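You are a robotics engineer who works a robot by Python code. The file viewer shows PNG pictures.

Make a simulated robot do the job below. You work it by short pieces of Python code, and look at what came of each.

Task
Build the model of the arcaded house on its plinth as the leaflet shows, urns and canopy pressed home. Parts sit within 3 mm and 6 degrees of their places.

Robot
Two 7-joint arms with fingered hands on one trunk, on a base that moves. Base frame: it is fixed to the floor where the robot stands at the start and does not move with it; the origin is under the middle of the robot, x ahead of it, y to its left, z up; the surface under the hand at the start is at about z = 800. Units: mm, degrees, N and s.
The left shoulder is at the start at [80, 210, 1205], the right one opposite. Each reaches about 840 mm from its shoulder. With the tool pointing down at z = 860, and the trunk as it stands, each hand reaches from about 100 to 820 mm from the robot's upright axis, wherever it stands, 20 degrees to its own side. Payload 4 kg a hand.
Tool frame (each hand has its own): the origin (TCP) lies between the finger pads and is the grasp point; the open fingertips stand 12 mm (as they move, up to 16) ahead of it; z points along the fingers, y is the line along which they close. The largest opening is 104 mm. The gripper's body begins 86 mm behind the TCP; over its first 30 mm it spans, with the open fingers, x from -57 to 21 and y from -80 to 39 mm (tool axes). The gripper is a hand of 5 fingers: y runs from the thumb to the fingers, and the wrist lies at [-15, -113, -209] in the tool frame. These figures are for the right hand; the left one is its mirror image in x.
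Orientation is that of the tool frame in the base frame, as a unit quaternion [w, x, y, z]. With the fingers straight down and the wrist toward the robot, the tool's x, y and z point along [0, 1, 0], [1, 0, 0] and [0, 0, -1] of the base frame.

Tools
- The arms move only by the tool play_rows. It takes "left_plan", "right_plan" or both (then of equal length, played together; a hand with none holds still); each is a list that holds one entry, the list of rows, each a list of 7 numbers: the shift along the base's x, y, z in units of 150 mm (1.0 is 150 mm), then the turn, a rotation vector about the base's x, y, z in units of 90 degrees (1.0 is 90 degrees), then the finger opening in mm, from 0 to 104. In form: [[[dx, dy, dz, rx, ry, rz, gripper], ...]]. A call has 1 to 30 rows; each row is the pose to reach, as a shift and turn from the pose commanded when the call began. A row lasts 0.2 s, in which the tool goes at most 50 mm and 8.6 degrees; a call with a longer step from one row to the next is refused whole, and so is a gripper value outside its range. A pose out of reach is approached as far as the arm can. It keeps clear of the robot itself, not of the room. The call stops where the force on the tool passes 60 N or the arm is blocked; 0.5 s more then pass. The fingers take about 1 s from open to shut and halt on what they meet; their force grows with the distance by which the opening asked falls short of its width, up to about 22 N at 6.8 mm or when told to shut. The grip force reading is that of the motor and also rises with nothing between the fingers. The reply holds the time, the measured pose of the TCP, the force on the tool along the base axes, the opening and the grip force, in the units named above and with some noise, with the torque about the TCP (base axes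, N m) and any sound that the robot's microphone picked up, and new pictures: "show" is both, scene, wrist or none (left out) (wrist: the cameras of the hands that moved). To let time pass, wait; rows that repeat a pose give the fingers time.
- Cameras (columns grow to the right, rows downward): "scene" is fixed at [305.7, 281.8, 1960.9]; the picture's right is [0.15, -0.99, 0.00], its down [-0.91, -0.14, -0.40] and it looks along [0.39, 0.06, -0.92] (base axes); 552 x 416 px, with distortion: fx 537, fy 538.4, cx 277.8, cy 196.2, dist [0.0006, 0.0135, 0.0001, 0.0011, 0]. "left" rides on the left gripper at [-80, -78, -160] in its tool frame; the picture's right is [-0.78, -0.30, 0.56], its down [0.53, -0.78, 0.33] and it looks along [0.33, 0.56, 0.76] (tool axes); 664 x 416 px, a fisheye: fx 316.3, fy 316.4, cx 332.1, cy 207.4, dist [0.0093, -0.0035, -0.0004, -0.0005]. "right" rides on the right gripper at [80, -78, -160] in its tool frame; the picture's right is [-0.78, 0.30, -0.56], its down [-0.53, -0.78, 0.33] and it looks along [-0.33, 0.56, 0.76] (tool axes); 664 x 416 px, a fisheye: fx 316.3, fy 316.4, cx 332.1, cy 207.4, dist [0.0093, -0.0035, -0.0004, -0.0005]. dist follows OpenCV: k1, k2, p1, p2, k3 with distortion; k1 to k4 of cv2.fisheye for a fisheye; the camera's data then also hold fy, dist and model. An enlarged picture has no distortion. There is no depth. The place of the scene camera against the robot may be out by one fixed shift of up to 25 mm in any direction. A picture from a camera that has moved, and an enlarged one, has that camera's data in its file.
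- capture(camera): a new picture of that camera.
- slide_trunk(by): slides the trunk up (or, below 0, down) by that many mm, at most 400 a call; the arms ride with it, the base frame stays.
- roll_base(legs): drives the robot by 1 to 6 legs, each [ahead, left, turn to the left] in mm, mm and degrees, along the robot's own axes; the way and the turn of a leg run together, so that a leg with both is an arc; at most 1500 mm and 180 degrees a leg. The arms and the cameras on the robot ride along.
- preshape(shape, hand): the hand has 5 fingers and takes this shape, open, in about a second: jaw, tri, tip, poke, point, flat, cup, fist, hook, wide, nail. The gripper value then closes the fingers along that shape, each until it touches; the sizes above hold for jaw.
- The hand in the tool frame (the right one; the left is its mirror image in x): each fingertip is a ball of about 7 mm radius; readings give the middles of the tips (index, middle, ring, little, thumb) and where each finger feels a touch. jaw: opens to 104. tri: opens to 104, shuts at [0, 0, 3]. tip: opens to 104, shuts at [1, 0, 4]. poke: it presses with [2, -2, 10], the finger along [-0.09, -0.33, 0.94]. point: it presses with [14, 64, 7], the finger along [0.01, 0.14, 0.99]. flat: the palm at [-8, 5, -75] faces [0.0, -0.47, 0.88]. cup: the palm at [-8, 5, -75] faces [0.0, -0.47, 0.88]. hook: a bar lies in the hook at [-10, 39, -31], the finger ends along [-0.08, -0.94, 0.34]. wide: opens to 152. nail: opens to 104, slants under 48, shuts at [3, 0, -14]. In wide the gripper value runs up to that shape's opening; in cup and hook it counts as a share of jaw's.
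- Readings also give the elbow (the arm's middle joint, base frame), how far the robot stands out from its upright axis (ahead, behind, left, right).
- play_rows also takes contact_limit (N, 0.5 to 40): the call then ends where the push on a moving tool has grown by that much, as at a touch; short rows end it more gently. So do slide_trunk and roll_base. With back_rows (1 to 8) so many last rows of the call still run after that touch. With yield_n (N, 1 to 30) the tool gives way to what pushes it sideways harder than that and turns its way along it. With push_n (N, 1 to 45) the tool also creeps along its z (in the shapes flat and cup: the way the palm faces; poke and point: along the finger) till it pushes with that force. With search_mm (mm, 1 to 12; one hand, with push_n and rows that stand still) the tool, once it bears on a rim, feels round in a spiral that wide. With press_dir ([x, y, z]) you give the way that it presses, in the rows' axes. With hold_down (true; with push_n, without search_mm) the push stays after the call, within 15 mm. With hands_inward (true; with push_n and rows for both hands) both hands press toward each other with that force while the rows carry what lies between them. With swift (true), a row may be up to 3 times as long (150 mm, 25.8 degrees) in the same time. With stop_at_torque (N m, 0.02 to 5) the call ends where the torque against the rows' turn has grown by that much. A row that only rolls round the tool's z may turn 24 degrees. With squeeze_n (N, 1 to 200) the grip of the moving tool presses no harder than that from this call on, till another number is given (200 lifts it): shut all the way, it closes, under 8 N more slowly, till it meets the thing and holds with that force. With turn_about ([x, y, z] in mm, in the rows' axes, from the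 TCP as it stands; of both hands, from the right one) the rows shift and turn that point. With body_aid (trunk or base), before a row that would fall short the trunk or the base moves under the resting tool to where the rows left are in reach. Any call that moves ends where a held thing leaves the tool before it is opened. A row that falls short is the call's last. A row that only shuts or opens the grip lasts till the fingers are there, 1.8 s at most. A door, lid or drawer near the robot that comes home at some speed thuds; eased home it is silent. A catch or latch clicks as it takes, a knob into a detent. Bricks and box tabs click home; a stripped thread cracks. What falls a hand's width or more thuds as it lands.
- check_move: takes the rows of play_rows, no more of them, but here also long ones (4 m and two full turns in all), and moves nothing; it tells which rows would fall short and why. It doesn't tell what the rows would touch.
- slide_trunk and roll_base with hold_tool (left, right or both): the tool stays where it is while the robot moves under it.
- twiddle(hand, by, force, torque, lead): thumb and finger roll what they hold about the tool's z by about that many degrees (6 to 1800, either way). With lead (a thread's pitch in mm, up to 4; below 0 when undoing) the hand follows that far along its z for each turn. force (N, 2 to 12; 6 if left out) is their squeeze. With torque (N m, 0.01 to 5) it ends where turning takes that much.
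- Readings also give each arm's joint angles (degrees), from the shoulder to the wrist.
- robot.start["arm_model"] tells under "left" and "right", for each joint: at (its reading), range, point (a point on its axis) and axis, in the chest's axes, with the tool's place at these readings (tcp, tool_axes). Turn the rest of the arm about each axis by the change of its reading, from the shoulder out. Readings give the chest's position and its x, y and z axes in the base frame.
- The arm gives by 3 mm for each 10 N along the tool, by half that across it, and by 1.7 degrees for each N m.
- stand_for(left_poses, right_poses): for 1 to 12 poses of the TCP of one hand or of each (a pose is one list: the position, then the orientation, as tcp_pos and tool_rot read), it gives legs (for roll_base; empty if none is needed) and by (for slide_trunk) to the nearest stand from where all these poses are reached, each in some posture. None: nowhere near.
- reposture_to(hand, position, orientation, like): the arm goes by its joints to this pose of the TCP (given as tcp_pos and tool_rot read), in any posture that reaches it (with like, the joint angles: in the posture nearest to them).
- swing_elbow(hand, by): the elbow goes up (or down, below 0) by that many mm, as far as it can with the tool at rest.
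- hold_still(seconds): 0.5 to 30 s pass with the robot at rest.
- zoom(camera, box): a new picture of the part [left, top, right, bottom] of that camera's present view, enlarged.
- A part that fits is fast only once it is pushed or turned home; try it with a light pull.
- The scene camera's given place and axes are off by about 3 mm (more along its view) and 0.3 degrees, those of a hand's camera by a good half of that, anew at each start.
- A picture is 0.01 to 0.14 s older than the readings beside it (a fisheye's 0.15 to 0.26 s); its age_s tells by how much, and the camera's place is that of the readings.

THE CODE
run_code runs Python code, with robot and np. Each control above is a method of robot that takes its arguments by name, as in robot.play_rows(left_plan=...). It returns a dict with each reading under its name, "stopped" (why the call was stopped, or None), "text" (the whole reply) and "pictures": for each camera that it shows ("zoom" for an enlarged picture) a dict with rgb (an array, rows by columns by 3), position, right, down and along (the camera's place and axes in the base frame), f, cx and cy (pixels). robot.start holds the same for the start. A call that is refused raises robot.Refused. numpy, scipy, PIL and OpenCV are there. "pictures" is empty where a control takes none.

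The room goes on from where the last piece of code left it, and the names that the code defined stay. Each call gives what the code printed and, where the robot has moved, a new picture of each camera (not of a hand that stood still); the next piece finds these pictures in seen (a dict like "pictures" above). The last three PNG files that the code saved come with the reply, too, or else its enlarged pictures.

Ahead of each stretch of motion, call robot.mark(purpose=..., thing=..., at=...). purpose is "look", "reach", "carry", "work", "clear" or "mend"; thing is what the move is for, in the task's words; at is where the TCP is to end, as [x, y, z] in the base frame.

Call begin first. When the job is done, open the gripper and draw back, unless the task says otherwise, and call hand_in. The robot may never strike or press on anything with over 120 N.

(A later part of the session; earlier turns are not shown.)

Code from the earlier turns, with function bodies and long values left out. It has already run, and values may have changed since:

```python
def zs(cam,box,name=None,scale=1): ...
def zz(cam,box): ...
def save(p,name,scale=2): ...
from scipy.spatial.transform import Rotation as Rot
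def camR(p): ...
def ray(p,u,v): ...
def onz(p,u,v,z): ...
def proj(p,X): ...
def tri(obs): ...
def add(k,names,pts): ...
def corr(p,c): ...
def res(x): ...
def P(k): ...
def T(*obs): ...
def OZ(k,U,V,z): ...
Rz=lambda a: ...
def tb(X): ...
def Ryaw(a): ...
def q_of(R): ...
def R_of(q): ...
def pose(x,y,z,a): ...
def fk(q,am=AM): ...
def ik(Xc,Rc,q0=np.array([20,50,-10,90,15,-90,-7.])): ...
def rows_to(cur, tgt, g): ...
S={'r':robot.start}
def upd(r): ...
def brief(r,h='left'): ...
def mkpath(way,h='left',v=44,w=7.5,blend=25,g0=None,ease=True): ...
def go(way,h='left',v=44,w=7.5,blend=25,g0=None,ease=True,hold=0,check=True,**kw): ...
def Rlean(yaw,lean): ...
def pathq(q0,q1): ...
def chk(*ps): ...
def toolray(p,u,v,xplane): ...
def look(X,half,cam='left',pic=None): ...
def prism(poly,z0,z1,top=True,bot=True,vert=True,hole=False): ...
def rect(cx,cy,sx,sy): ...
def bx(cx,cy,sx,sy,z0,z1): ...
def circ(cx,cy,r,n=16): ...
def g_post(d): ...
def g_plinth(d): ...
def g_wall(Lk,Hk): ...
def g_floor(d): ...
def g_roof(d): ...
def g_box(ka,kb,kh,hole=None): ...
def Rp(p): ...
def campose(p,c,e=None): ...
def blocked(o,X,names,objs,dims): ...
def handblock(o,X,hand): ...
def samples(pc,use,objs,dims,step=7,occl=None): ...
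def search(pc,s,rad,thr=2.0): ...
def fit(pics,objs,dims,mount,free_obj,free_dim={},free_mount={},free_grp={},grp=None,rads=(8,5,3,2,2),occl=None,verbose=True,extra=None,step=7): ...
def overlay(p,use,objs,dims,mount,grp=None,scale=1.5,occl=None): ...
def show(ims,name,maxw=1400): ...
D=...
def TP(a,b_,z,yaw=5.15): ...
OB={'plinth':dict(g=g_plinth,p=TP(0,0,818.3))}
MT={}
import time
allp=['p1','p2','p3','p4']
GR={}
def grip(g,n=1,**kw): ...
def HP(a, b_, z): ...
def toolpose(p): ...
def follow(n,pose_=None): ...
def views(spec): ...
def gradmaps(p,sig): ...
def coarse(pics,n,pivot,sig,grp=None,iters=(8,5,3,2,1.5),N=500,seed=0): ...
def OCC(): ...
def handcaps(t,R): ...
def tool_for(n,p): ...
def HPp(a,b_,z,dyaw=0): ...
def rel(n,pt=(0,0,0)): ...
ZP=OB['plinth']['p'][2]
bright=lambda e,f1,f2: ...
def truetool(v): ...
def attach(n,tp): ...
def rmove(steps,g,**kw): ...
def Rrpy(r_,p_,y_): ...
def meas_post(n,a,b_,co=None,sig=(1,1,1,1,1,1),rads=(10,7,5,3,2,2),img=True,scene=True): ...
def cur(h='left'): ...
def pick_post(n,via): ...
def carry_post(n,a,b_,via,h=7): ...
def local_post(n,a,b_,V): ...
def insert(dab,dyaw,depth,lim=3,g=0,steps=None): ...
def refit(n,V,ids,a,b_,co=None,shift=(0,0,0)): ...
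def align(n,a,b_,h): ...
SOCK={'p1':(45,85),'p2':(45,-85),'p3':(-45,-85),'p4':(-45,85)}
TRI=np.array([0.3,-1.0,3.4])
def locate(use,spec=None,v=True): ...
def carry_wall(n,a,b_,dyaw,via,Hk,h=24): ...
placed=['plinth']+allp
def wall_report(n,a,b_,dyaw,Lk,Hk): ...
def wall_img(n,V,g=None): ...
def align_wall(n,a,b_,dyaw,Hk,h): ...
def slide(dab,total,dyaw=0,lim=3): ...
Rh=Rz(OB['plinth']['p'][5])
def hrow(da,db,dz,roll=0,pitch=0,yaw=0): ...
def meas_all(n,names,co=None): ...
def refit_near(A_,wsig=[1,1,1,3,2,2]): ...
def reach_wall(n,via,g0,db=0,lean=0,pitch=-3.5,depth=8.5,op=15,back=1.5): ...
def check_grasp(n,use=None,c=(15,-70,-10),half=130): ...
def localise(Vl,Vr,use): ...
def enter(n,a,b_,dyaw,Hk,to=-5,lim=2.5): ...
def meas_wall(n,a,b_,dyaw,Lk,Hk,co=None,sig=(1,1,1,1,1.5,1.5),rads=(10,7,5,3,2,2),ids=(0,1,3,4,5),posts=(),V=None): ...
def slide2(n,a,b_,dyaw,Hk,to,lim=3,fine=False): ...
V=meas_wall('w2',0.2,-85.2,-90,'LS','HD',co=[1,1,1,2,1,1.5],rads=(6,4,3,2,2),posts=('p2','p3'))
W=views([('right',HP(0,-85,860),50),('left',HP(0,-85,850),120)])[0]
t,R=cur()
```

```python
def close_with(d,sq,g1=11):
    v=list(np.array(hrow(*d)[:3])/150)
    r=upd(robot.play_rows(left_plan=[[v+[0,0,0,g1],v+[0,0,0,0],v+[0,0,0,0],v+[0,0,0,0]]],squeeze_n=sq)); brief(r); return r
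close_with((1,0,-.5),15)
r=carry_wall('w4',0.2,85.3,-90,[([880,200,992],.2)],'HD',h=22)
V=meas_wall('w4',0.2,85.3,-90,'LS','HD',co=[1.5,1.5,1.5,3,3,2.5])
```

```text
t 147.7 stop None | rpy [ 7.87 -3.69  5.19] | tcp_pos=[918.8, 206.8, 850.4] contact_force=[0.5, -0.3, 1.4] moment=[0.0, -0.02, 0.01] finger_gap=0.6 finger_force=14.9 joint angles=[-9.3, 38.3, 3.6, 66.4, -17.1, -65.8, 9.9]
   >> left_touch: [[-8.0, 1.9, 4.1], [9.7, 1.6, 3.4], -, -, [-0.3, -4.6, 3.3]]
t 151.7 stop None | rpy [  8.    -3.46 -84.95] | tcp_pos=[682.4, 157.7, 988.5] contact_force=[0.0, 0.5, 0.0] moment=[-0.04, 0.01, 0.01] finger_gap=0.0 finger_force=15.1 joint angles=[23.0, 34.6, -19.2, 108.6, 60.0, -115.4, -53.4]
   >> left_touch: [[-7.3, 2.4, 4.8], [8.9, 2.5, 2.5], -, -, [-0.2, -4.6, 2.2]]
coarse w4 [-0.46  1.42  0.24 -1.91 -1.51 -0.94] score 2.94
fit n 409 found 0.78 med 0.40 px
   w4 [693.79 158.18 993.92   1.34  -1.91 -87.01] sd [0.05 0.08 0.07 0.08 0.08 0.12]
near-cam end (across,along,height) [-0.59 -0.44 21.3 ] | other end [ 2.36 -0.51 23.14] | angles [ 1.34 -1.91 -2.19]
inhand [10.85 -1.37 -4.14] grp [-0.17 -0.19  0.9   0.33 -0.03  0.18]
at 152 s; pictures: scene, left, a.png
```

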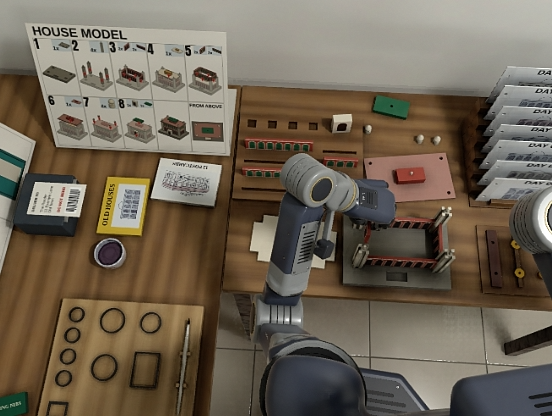

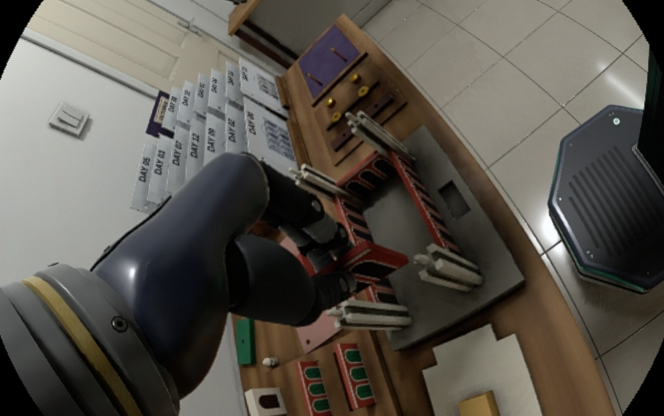

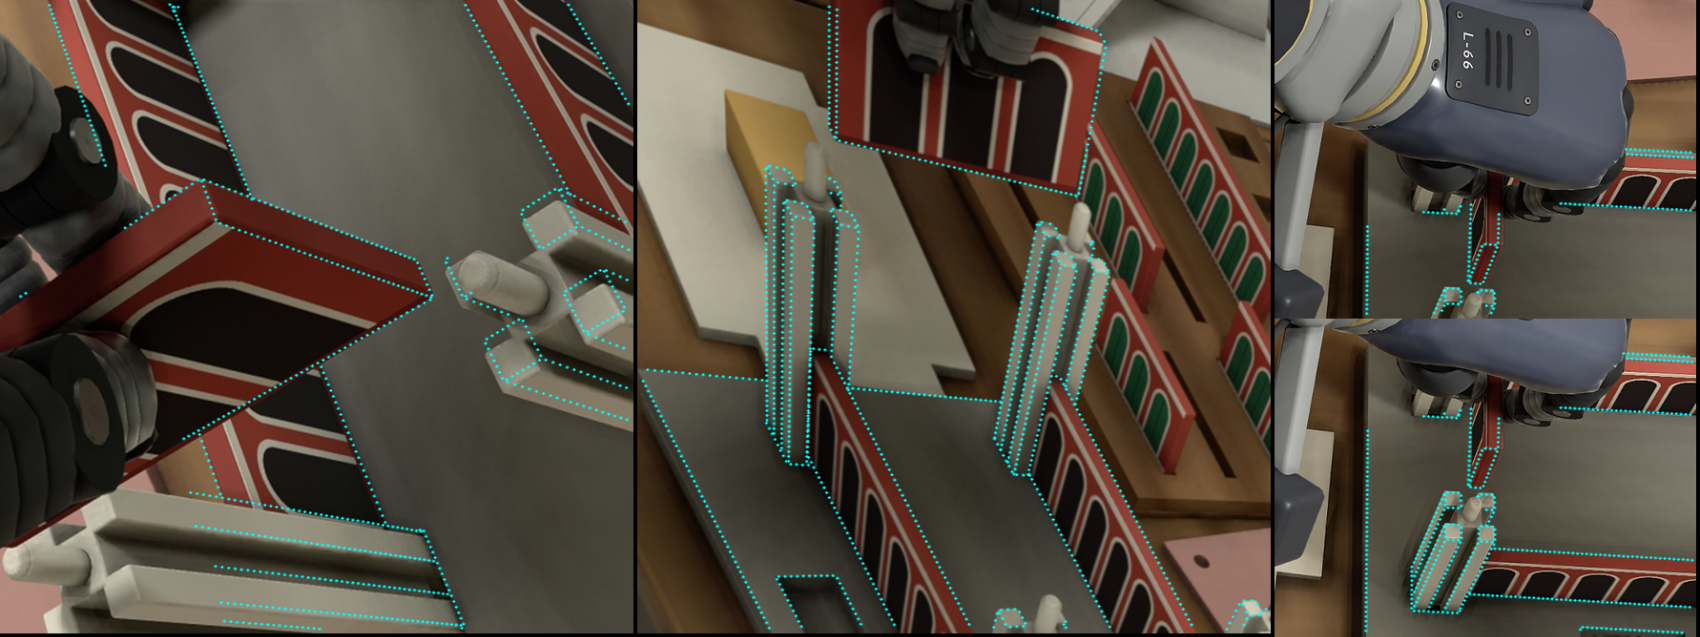

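```python
def inliers(Vs,use,g):
    tot=0
    for v in Vs:
        pc=campose(v,MT[v['cam']],g)
        for s in samples(pc,use,OB,D,step=12):
            search(pc,s,2); tot+=np.sum(s['ok']*(np.abs(np.sum((s['m']-s['uv'])*s['nr'],1))<1.0))
    return tot
def localise(Vl,Vr,use):
    for cam,Vs in(('left',Vl),('right',Vr)):
        if not Vs: continue
        g=Vs[0]['grp']; base=np.zeros(6)
        if cam=='left':
            yaw=np.degrees(np.arctan2(*toolpose(Vs[0])[1][[1,0],1]))
            if yaw<-45: base=np.array([-.9,-1.6,.6,.2,-.1,-.07])
        best=None
        for d in ([(0,0),(1.2,0),(-1.2,0),(0,1.2),(0,-1.2)] if cam=='left' else [(0,0)]):
            GR[g]=base+np.r_[d,0,0,0,0]
            fit([(v,use) for v in Vs],OB,D,MT,{},free_grp={g:[1.5,1.5,1.5,.1,.1,.1]},grp=GR,rads=(12,6,3,2) if cam=='left' else (8,4,2),verbose=False,step=14)
            sc=inliers(Vs,use,GR[g]) if cam=='left' else 0
            if best is not None and abs(sc-best[0])<.03*best[0] and np.abs(GR[g]-best[1])[:3].max()<.4 and d==(-1.2,0): break
            if best is None or sc>best[0]: best=(sc,GR[g].copy())
        GR[g]=best[1]
    if Vl: S['tp']=truetool(Vl[0]); S['tpt']=S['r']['time']
t0=time.time()
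V=meas_wall('w4',0.2,85.3,-90,'LS','HD',co=[1.5,1.5,1.5,1,1,1],V=V); print(time.time()-t0)
```

```text
coarse w4 [-0.06  0.41  0.06 -0.17 -0.06  0.53] score 3.36
fit n 410 found 0.92 med 0.55 px
   w4 [692.99 157.11 994.47   1.51  -1.75 -86.48] sd [0.05 0.08 0.07 0.09 0.08 0.12]
near-cam end (across,along,height) [ 0.63 -1.18 21.74] | other end [ 2.84 -1.24 23.81] | angles [ 1.51 -1.75 -1.65]
inhand [10.83 -1.6  -4.43] grp [ 0.01 -2.92  1.36 -0.03 -0.08  0.1 ]
22.077503442764282
at 152 s; pictures: a.png
```

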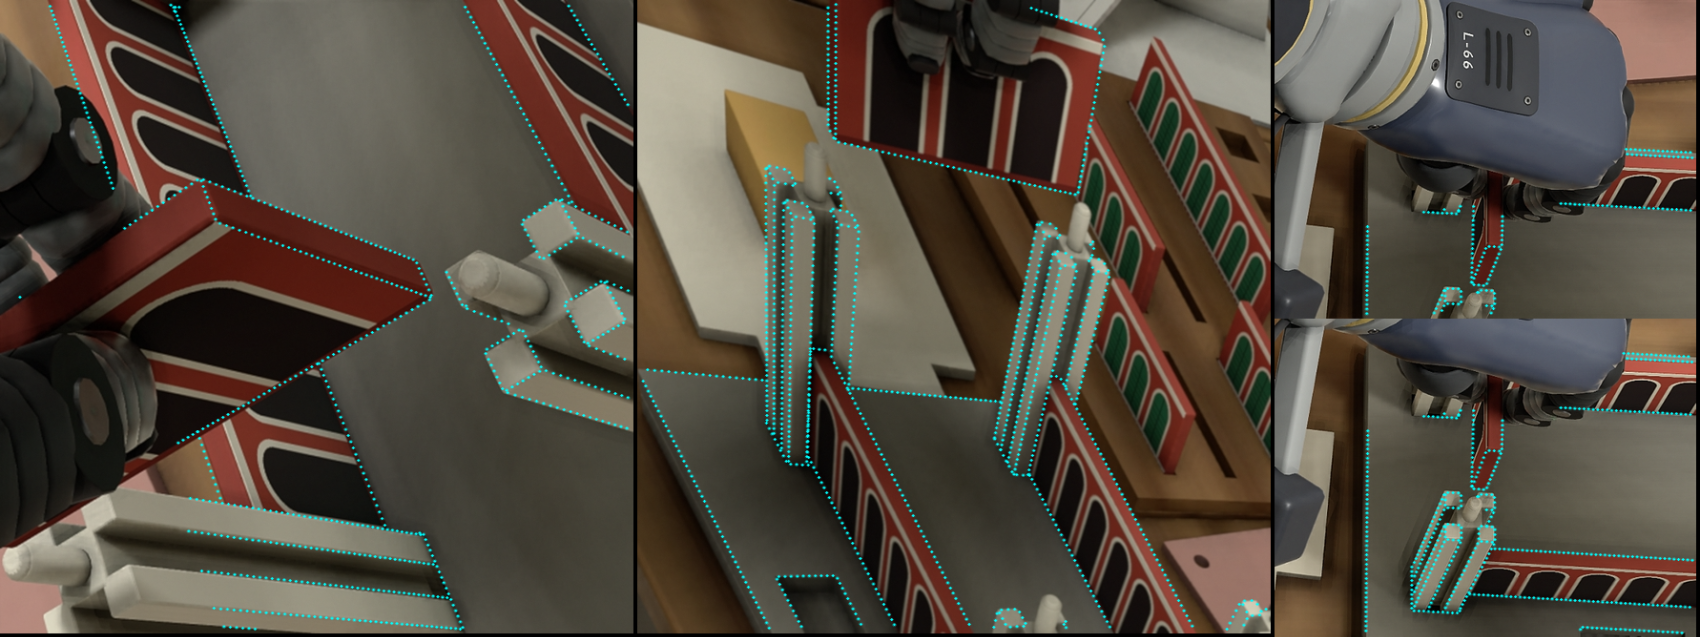

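```python
align_wall('w4',0.2,85.3,-90,'HD',3)
V=meas_wall('w4',0.2,85.3,-90,'LS','HD',rads=(6,4,3,2,2),posts=('p1','p4'))
```

```text
t 153.1 stop None | rpy [  6.44  -1.88 -83.21] | tcp_pos=[685.5, 158.2, 968.3] contact_force=[-0.6, 0.0, 0.3] moment=[0.0, 0.01, -0.01] finger_gap=0.5 finger_force=15.3 joint angles=[29.1, 34.3, -28.5, 107.2, 60.0, -110.7, -52.1]
   >> left_touch: [[-10.2, 1.3, 3.9], [9.0, 1.7, 2.2], -, -, [0.1, -3.7, 3.0]]
fit n 416 found 0.88 med 0.46 px
   w4 [697.23 157.85 974.99  -0.62  -0.21 -85.63] sd [0.06 0.09 0.08 0.1  0.08 0.12]
coarse p1 [ 0.04 -0.   -0.03 -0.04 -0.09 -0.28] score 3.66
   p1 [ 44.8   85.16 102.32] [-0.04 -0.11  0.17]
coarse p4 [ 0.04  0.03  0.05 -0.3   0.27  0.21] score 3.14
   p4 [-44.39  85.42 102.3 ] [-0.13  0.03  0.02]
near-cam end (across,along,height) [-0.55  1.29  3.69] | other end [0.56 1.28 2.83] | angles [-0.62 -0.21 -0.8 ]
inhand [10.33 -1.54 -4.61] grp [-0.96 -1.44  1.05  0.22 -0.1   0.04]
at 153 s; pictures: scene, left, a.png
```

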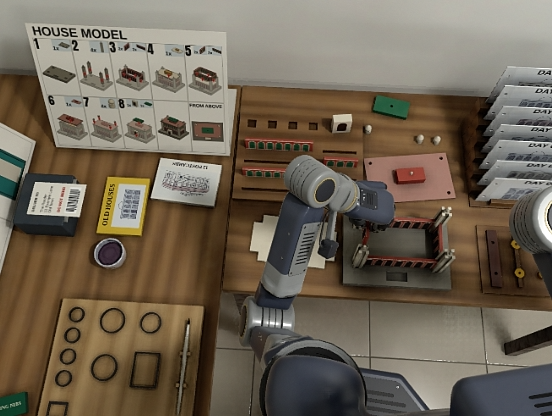

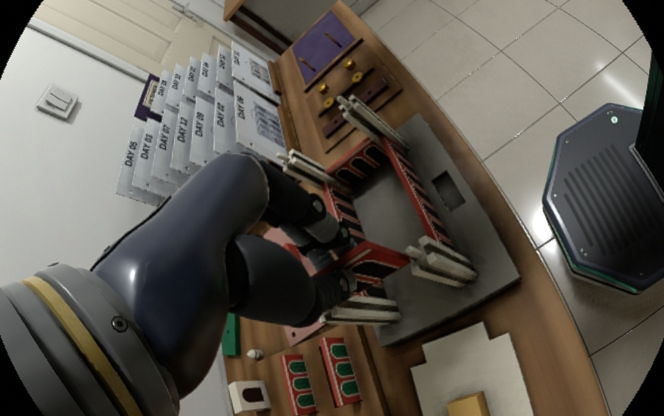

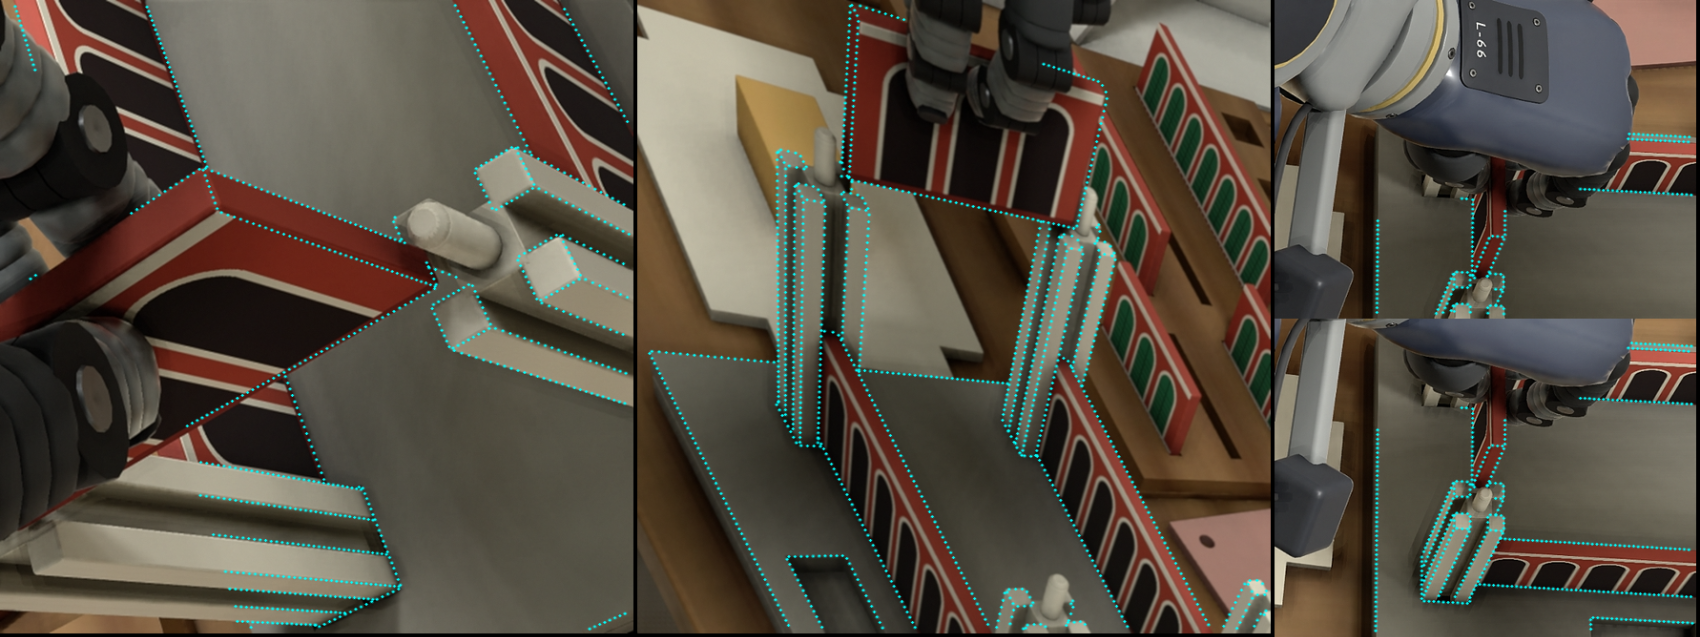

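```python
def wall_pose(a,b_,dyaw,Hk,along,hb,roll):
    Rw=Rz(OB['plinth']['p'][5]+dyaw)@Rot.from_euler('x',roll,degrees=True).as_matrix()
    c=HP(a,b_,ZP+102.5+hb)+Rz(OB['plinth']['p'][5]+dyaw)@[0,along,0]
    return np.r_[c+Rw@[0,0,D[Hk]],Rot.from_matrix(Rw).as_euler('xyz',degrees=True)]
def enter2(n,a,b_,dyaw,Lk,Hk,s=1,lim=3):
    """the end at s*y goes in first"""
    t0,R0_=cur(); ro=-s*np.degrees(4/D[Lk])
    seq=[(-1,3.3,ro*.7),(-1,3,ro),(-1,1.3,ro),(-1,-.5,ro),(0,-.6,ro),(1,-.7,ro),(1,-1.8,ro*.6),(1,-3.5,0),(.4,-5,0),(0,-6.5,0),(0,-6.5,0),(0,-6.5,0)]
    rows=[]
    for al,hb,r_ in seq:
        t,R=tool_for(n,wall_pose(a,b_,dyaw,Hk,al*s,hb,r_)); rows.append(list(t-t0)+list(Rot.from_matrix(R@R0_.T).as_rotvec(degrees=True)))
    return rmove(rows,0,contact_limit=lim)
enter2('w4',0.2,85.3,-90,'LS','HD')
V=meas_wall('w4',0.2,85.3,-90,'LS','HD',co=[.7,.7,.7,1.5,1,1.5],rads=(6,4,3,2,2),posts=('p1','p4'))
```

```text
t 155.7 stop None | rpy [  7.02  -1.62 -82.4 ] | tcp_pos=[685.6, 158.1, 960.6] contact_force=[0.3, -0.3, -0.4] moment=[-0.01, -0.01, 0.01] finger_gap=0.5 finger_force=14.9 joint angles=[38.3, 35.8, -40.8, 108.2, 63.3, -104.5, -49.8]
   >> left_touch: [[-10.1, 1.9, 3.6], [8.9, 3.2, 2.8], -, -, [-0.9, -3.6, 2.7]]
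coarse w4 [-0.24  0.47 -0.34  0.13 -0.04  1.04] score 3.11
fit n 353 found 0.91 med 0.44 px
   w4 [695.65 157.98 965.13  -0.4    0.21 -83.35] sd [0.06 0.08 0.09 0.13 0.07 0.13]
coarse p1 [ 0.03  0.04 -0.01 -0.79 -0.08 -0.04] score 3.56
   p1 [ 44.91  86.34 102.31] [-0.63 -0.08  0.09]
coarse p4 [ 0.03  0.06 -0.01 -0.35 -0.13  0.06] score 3.22
   p4 [-45.17  85.61 102.37] [-0.17 -0.38 -0.09]
near-cam end (across,along,height) [ 0.41 -0.07 -6.34] | other end [-1.63 -0.1  -6.88] | angles [-0.4   0.21  1.48]
inhand [10.36 -2.26 -4.17] grp [-0.21 -0.28  0.99  0.21  0.02 -0.07]
at 156 s; pictures: scene, left, a.png
```

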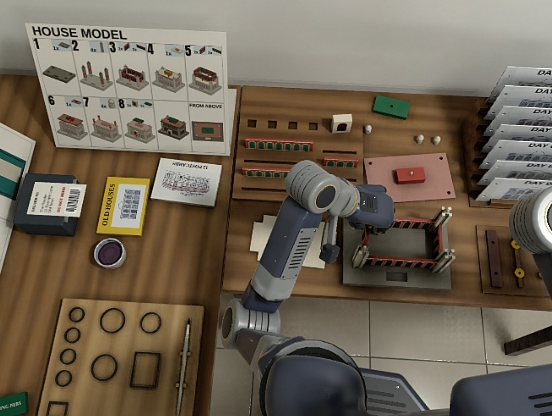

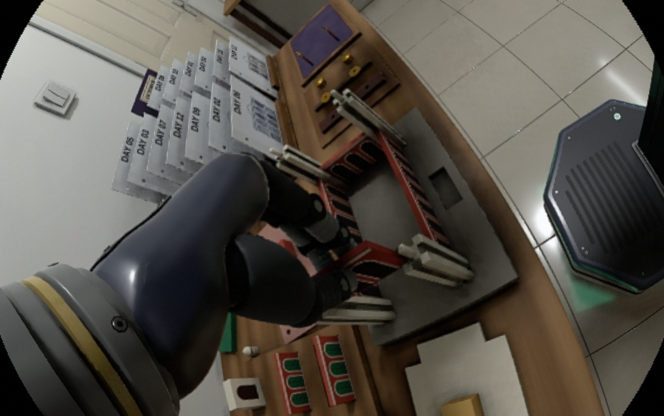

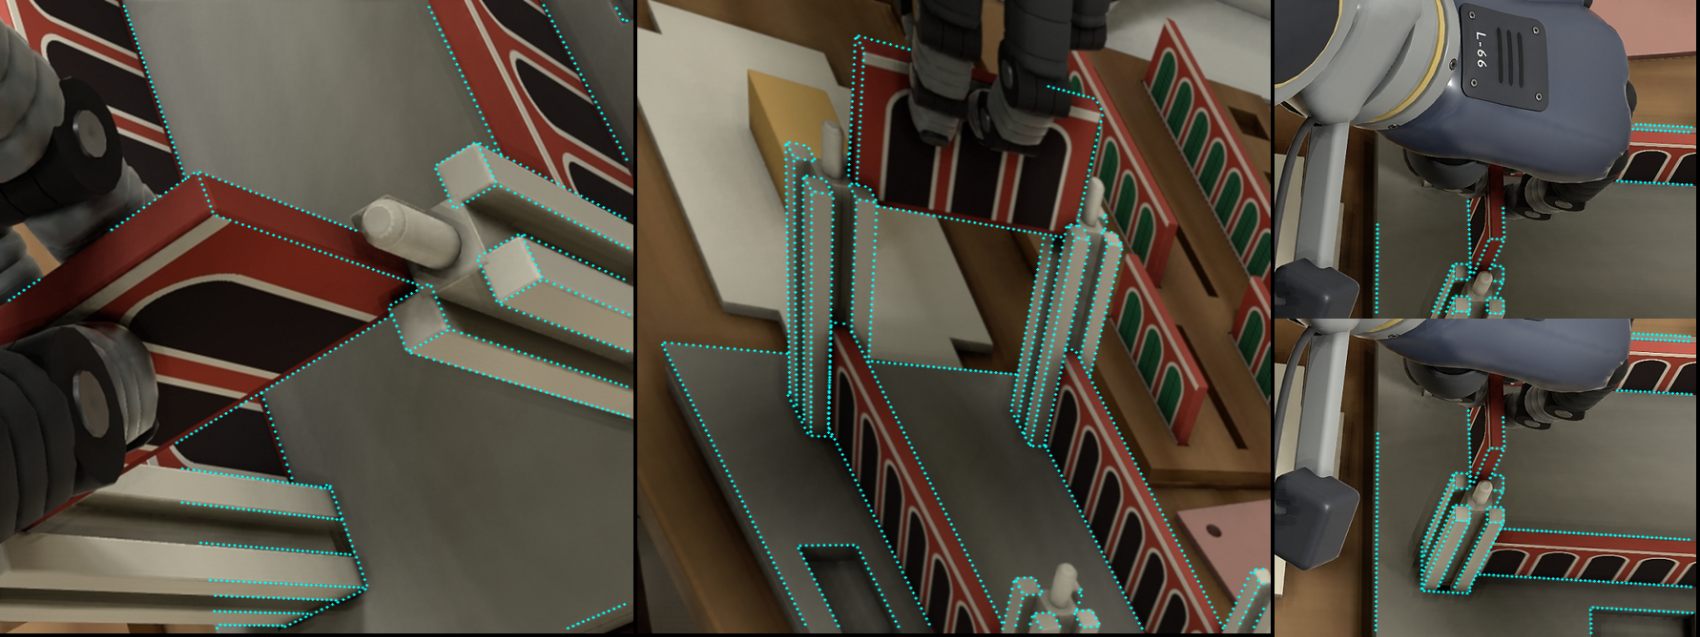

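```python
slide2('w4',0,85.3,-90,'HD',0,fine=True)
V=meas_wall('w4',0,85.3,-90,'LS','HD',co=[.7,.7,.7,1.5,1,1.5],rads=(6,4,3,2,2),posts=('p1','p4'))
```

```text
corr [-0.48 -0.25 -0.06] [-0.17 -0.42 -1.48]
t 160.8 stop stopped in row 23 (left hand): the force on the tool changed by as much as was asked; the commanded pose now lies on the row's line, as far along as the tool got | rpy [  7.26  -1.67 -83.67] | tcp_pos=[685.0, 157.0, 864.8] contact_force=[0.4, 0.0, 1.0] moment=[0.03, -0.02, 0.03] finger_gap=0.6 finger_force=14.9 joint angles=[43.4, 21.5, -45.8, 102.2, 52.8, -96.7, -67.3]
   >> left_touch: [[-9.9, 2.5, 4.9], [9.4, 1.2, 2.5], -, -, [-0.8, -4.3, 3.8]]
went down 95.02778254790724
coarse w4 [ 0.66  0.   -0.12 -0.41  0.27 -0.2 ] score 3.78
fit n 84 found 0.90 med 0.13 px
   w4 [695.79 157.99 869.73  -0.16   0.15 -84.84] sd [1.   0.22 0.29 0.61 0.15 0.3 ]
coarse p1 [ 0.01  0.06  0.03 -0.33  0.11 -0.35] score 3.60
   p1 [ 45.19  85.36 102.39] [-0.16  0.14 -1.35]
coarse p4 [ 0.13  0.1   0.01 -0.19 -0.13 -0.15] score 3.55
   p4 [-45.2   85.41 102.41] [ 0.07 -0.18  0.83]
near-cam end (across,along,height) [  -0.57    0.46 -101.91] | other end [  -0.56    0.46 -102.12] | angles [-0.16  0.15 -0.01]
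inhand [11.02 -2.13 -3.73] grp [-0.59 -0.73  1.62  0.17 -0.01  0.01]
at 161 s; pictures: scene, left, a.png
```

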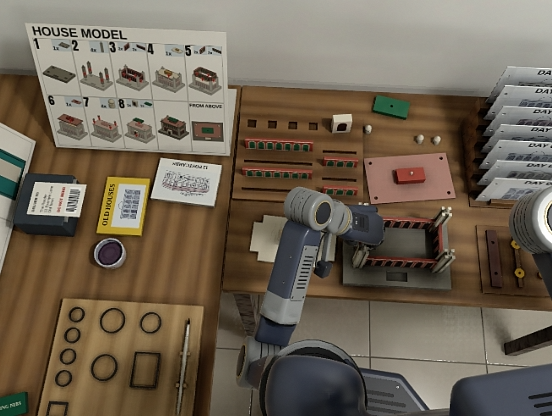

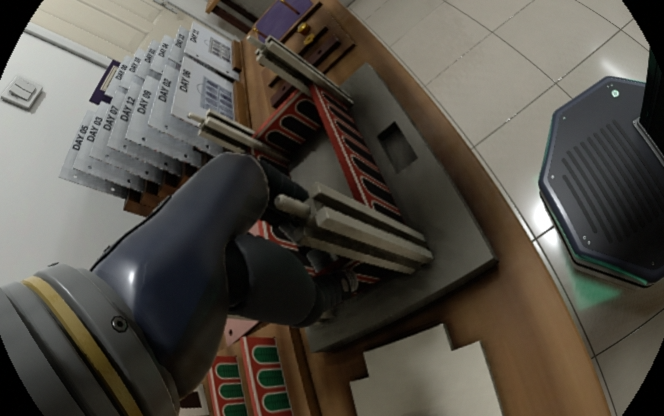

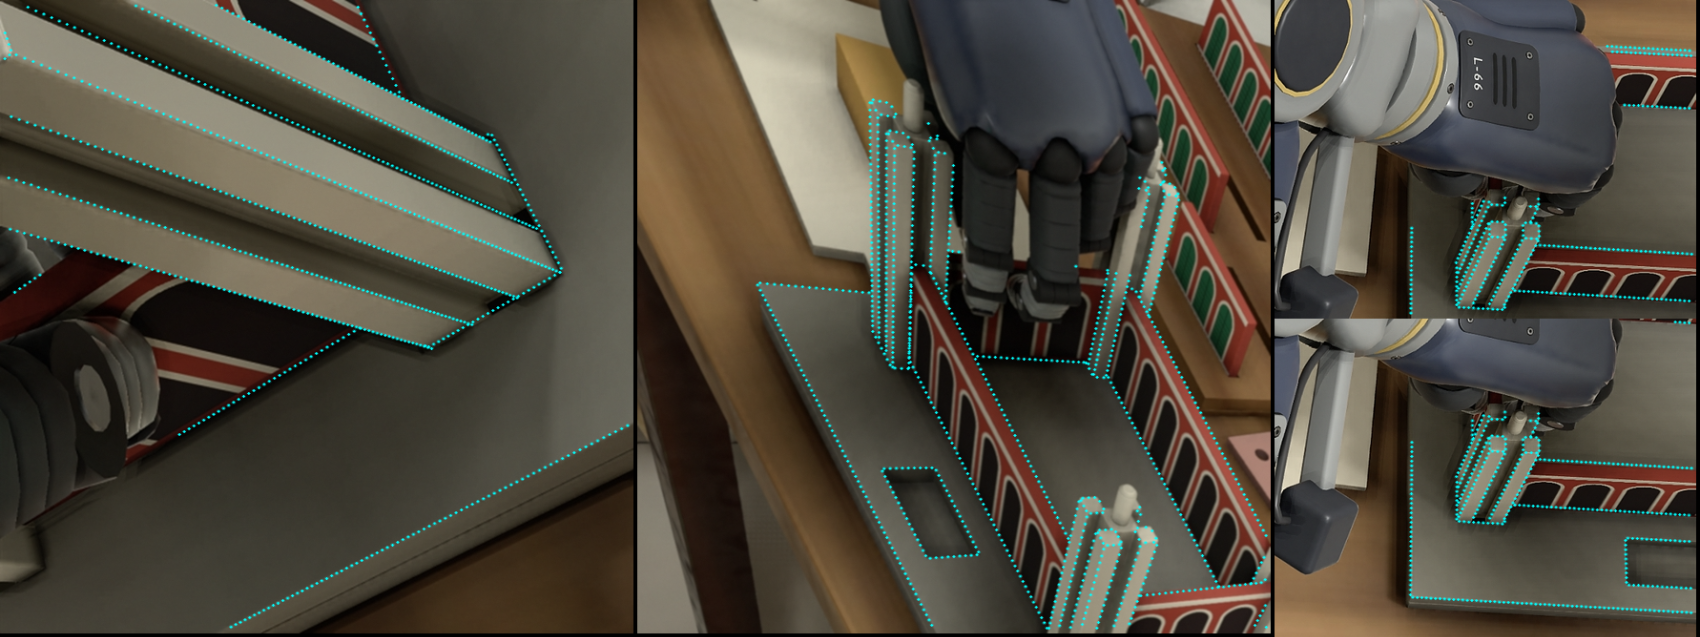

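```python
robot.mark(purpose='clear',thing='left short dark wall',at=[685,157,965])
r=grip(15)
OB['w4']['p'][:]=HPp(0,85.3,ZP+D['HD'],-90); placed.append('w4')
for pn in allp: OB[pn]['p'][:]=HPp(*SOCK[pn],ZP-10+D['pL'])
t,R=cur(); p=OB['floor']['p']; p[2]=805.3
Rg=Rrpy(0,-2.5,p[5]); tg=p[:3]+[0,0,15.5]-Rg@TRI
robot.mark(purpose='reach',thing='floor plate',at=list(tg))
r=go([(t+[0,0,102],R,15),([688,265,962],Rrpy(2,-2,-30),36),(tg+[0,0,70],Rg,46),(tg+[0,0,30],Rg,46),(tg,Rg,44)],g0=15,blend=18,v=40,hold=1)
V=views([('left',p[:3]+[0,-40,0],150),('left',HP(0,85,850),100)])[0]; localise(V,[],placed)
fit([(V[0],['floor'])],OB,D,MT,{'floor':[2,2,1,0,0,.5]},grp=GR,rads=(10,6,3,2))
t,R=cur(); print('pinch rel',Rz(-p[5])@(t+R@TRI-p[:3]),GR[V[0]['grp']]); show([overlay(V[0],['floor']+placed,OB,D,MT,GR,scale=1)],'a.png')
```

```text
t 162.3 stop None | rpy [  7.26  -1.67 -83.67] | tcp_pos=[684.9, 156.8, 864.4] contact_force=[-0.3, -0.3, 0.4] moment=[0.01, 0.03, 0.02] finger_gap=14.6 finger_force=0.0 joint angles=[43.4, 21.4, -45.8, 102.2, 52.7, -96.7, -67.4]
   tips [-7.6, 13.9, 3.8] [-0.5, -14.7, 2.7]
t 166.8 stop None | rpy [ 0.22 -2.68  0.81] | tcp_pos=[686.4, 296.2, 822.2] contact_force=[-0.2, 0.2, 0.1] moment=[-0.01, 0.01, 0.03] finger_gap=43.9 finger_force=0.0 joint angles=[51.9, -5.9, -32.1, 114.3, 9.9, -71.7, -20.1]
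fit n 163 found 0.06 med 0.33 px
   floor [684.22 296.94 805.15   0.     0.     1.04] sd [0.69 2.   0.95 0.49]
pinch rel [ 2.03 -0.29 13.43] [ 0.18 -0.2  -0.06  0.07 -0.01  0.07]
at 167 s; pictures: scene, left, a.png
```

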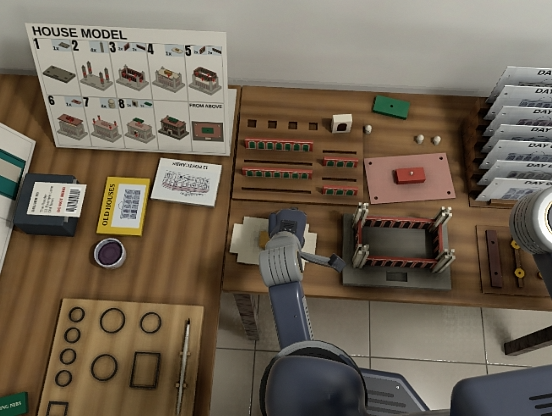

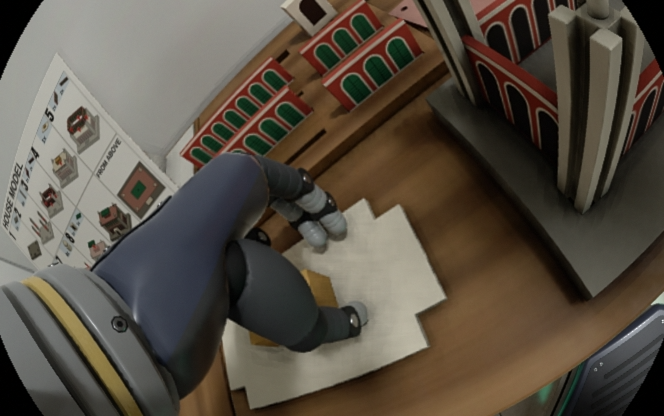

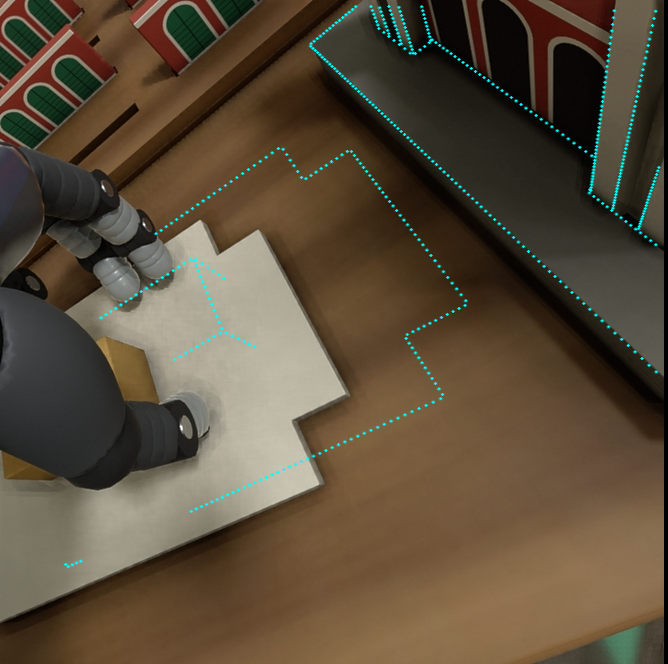

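```python
OB['floor']['p'][:2]=[675,339]
W=views([('scene',[675,339,805],60),('left',[675,320,805],150)])[0]; W[1]['grp']=V[0]['grp']
coarse([V[0],W[0]],'floor',[0,0,0],[6,6,.3,0,0,3],N=400,iters=(12,8,5,3,2))
fit([(V[0],['floor']),(W[0],['floor']),(W[1],['floor'])],OB,D,MT,{'floor':[2,2,1,0,0,1]},grp=GR,rads=(10,6,3,2))
p=OB['floor']['p']; t,R=cur(); print('pinch rel',Rz(-p[5])@(t+R@TRI-p[:3])); show([overlay(W[0],['floor'],OB,D,MT,GR,scale=1.3),overlay(W[1],['floor']+placed,OB,D,MT,GR,scale=1)],'a.png')
```

```text
coarse floor [ 0.2   1.55 -0.    0.    0.    0.17] score 4.04
fit n 315 found 0.99 med 0.33 px
   floor [675.28 340.63 805.7    0.     0.     1.25] sd [0.07 0.08 0.24 0.05]
pinch rel [ 10.01 -44.17  12.88]
at 167 s; pictures: a.png
```

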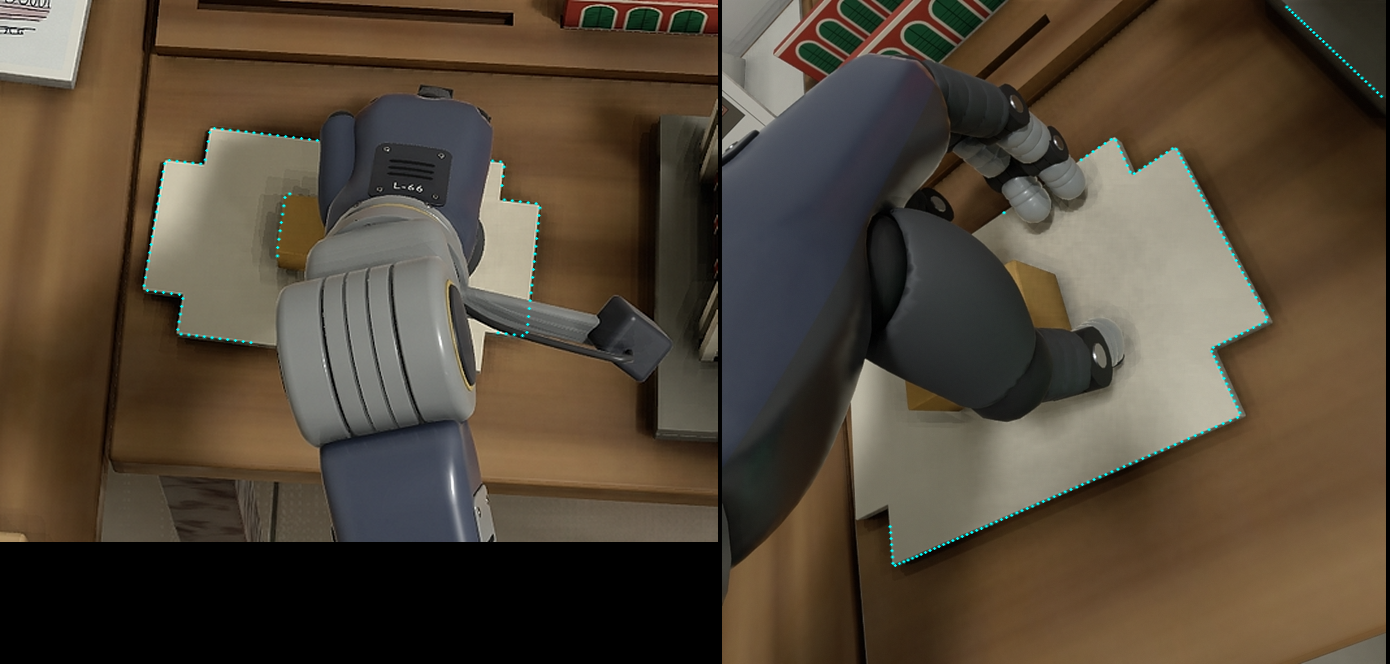

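```python
Rg=Rrpy(0,-2.5,p[5]); tg=p[:3]+[0,0,14.5]-Rg@TRI
robot.mark(purpose='reach',thing='floor plate',at=list(tg))
r=go([(np.r_[tg[0],t[1]+3,tg[2]+1],Rg,48),(tg,Rg,44)],g0=44,blend=4,v=14,hold=1)
V=views([('left',p[:3]+[0,-40,0],150),('left',HP(0,85,850),100)])[0]; localise(V,[],placed)
fit([(V[0],['floor'])],OB,D,MT,{'floor':[2,2,1,0,0,.5]},grp=GR,rads=(10,6,3,2))
t,R=cur(); print('pinch rel',Rz(-p[5])@(t+R@TRI-p[:3]),GR[V[0]['grp']])
```

```text
t 168.6 stop None | rpy [ 0.21 -2.68  1.21] | tcp_pos=[675.4, 339.1, 825.0] contact_force=[-0.4, 0.2, -0.7] moment=[-0.01, 0.01, 0.02] finger_gap=45.1 finger_force=0.1 joint angles=[55.4, -3.7, -26.3, 113.6, 16.5, -74.8, -27.6]
fit n 153 found 1.00 med 0.12 px
   floor [675.48 340.3  805.57   0.     0.     1.15] sd [0.11 0.07 0.23 0.09]
pinch rel [ 0.06 -0.32 16.35] [-0.41  0.07  0.29  0.08 -0.07  0.11]
at 169 s; pictures: scene, left, 745_zoom.png, 747_zoom.png
```

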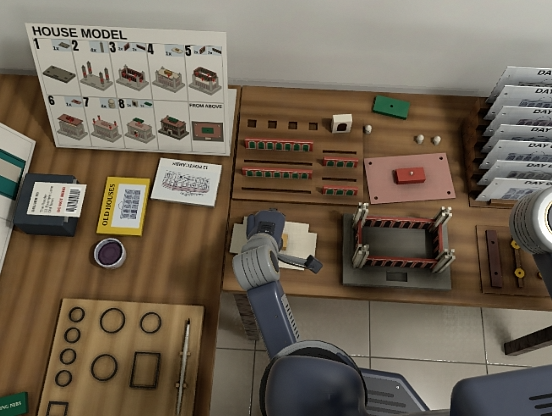

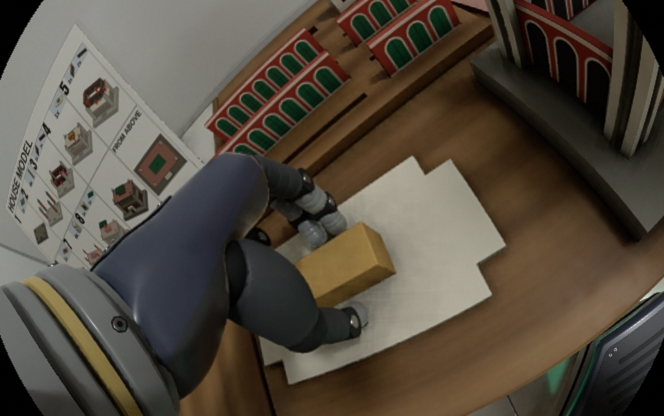

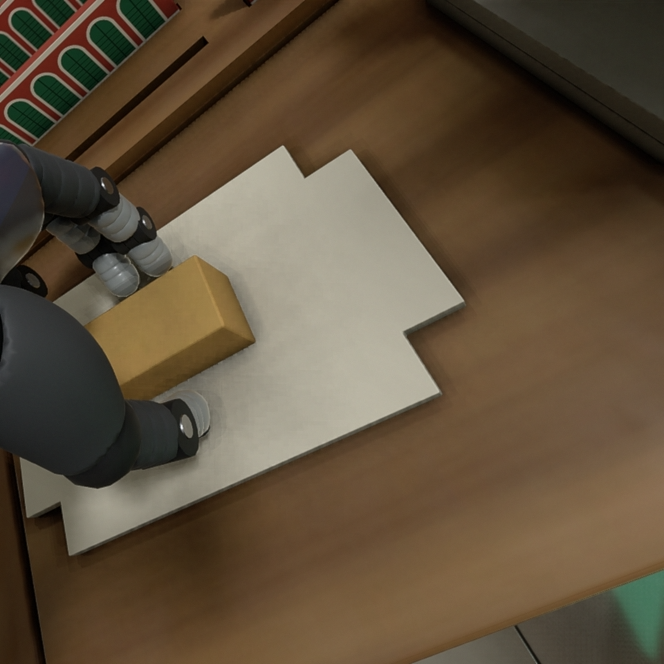

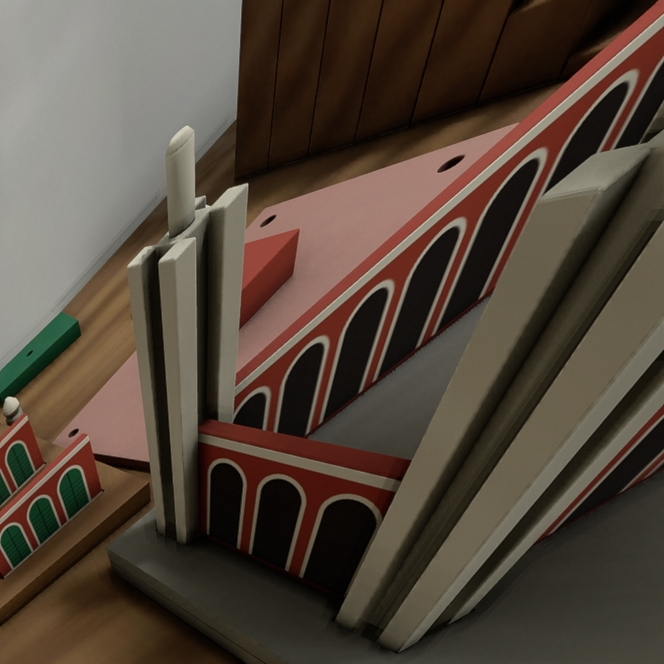

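```python
close_with((0,0,-1.5),16,g1=36)
tp=cur(); attach('floor',tp); t,R=tp
td,Rd=tool_for('floor',HPp(0.1,0,ZP+102.5+13+4))
robot.mark(purpose='carry',thing='floor plate onto the dark walls',at=list(td-[0,0,65]))
r=go([(t+[0,0,40],R,0),([680,305,975],R,0),(td+[0,0,18],Rd,0),(td,Rd,0)],blend=18,hold=3,v=40)
def plate_report(n,pts,z0):
    for x,y in pts:
        X,e=rel(n,[x,y,-4]); print('   corner',(x,y),X-[x,y,z0])
    print('   centre',rel(n,[0,0,-4])[0]-[0,0,z0],'angles',e)
def meas_plate(n,z0,pts,co=None,rads=(10,7,5,3,2,2),posts=False):
    follow(n); p=OB[n]['p']; c=p[:3]
    V,tp=views([('left',HP(0,-85,c[2]),105),('left',HP(-45,30,c[2]),130),('left',HP(0,0,819),170),('right',c+[0,0,-10],80),('scene',HP(0,80,c[2]),42),('scene',HP(0,-80,c[2]),42),('right',HP(0,0,850),85)])
    localise(V[:3],[V[3],V[6]],[x for x in placed if not(posts and x in allp)]); follow(n,S['tp']); ids=(0,1,3,4,5)
    if co is not None: coarse([V[i] for i in ids],n,[0,0,14],co,N=300)
    fit([(V[i],[n]) for i in ids],OB,D,MT,{n:[1.5]*6},grp=GR,rads=rads)
    if posts:
        for pn in allp:
            OB[pn]['p'][:]=HPp(*SOCK[pn],ZP-10+D['pL']); q=HP(*SOCK[pn],ZP-10)
            ex_=lambda: (OB[pn]['p'][:3]+Rp(OB[pn]['p'])@[0,0,-D['pL']]-q)/.3
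            fit([(V[i],[pn]) for i in range(7)],OB,D,MT,{pn:[2,2,2,1,1,1]},grp=GR,rads=(8,5,3,2),verbose=False,extra=ex_,step=10); print('  ',pn,*rel(pn))
    plate_report(n,pts,z0); attach(n,S['tp']); print('inhand',OB[n]['inhand'][0],'grp',GR[V[0]['grp']]); wall_img(n,V); return V
FP=[(34,74),(34,-74),(-34,-74),(-34,74)]
V=meas_plate('floor',102.5,FP,co=[1.5,1.5,1.5,2.5,2.5,2])
```

```text
t 170.5 stop None | rpy [ 0.21 -2.68  1.29] | tcp_pos=[674.7, 339.4, 823.6] contact_force=[-0.4, -0.6, -0.4] moment=[0.02, -0.01, 0.02] finger_gap=24.1 finger_force=16.0 joint angles=[55.4, -3.9, -26.2, 113.4, 16.5, -74.5, -27.8]
   >> left_touch: [[-9.2, 13.8, 4.9], [8.0, 14.9, 3.6], -, -, [-0.1, -16.3, 3.8]]
t 174.7 stop None | rpy [-0.12 -2.59  5.36] | tcp_pos=[702.4, 71.7, 957.8] contact_force=[-0.7, -0.3, -0.4] moment=[-0.01, 0.0, 0.0] finger_gap=24.3 finger_force=15.8 joint angles=[5.5, 33.8, -49.6, 114.5, -4.7, -110.6, 47.6]
   >> left_touch: [[-7.2, 14.1, 4.2], [7.9, 14.3, 3.6], -, -, [-0.8, -15.9, 2.6]]
coarse floor [-2.62  0.46 -0.19  0.33  0.53  2.01] score 3.30
fit n 594 found 0.93 med 0.22 px
   floor [701.81  71.39 938.82   0.33   0.49   7.14] sd [0.06 0.04 0.09 0.08 0.08 0.05]
   corner (34, 74) [-3.8   0.09 12.71]
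   corner (34, -74) [ 1.28  0.18 11.86]
   corner (-34, -74) [ 1.32 -2.16 12.44]
   corner (-34, 74) [-3.76 -2.25 13.29]
   centre [-1.24 -1.04 12.58] angles [0.33 0.49 1.97]
inhand [ 0.59 -3.1  17.56] grp [ 1.7  -0.97  0.38  0.08  0.03 -0.  ]
at 175 s; pictures: scene, left, a.png
```

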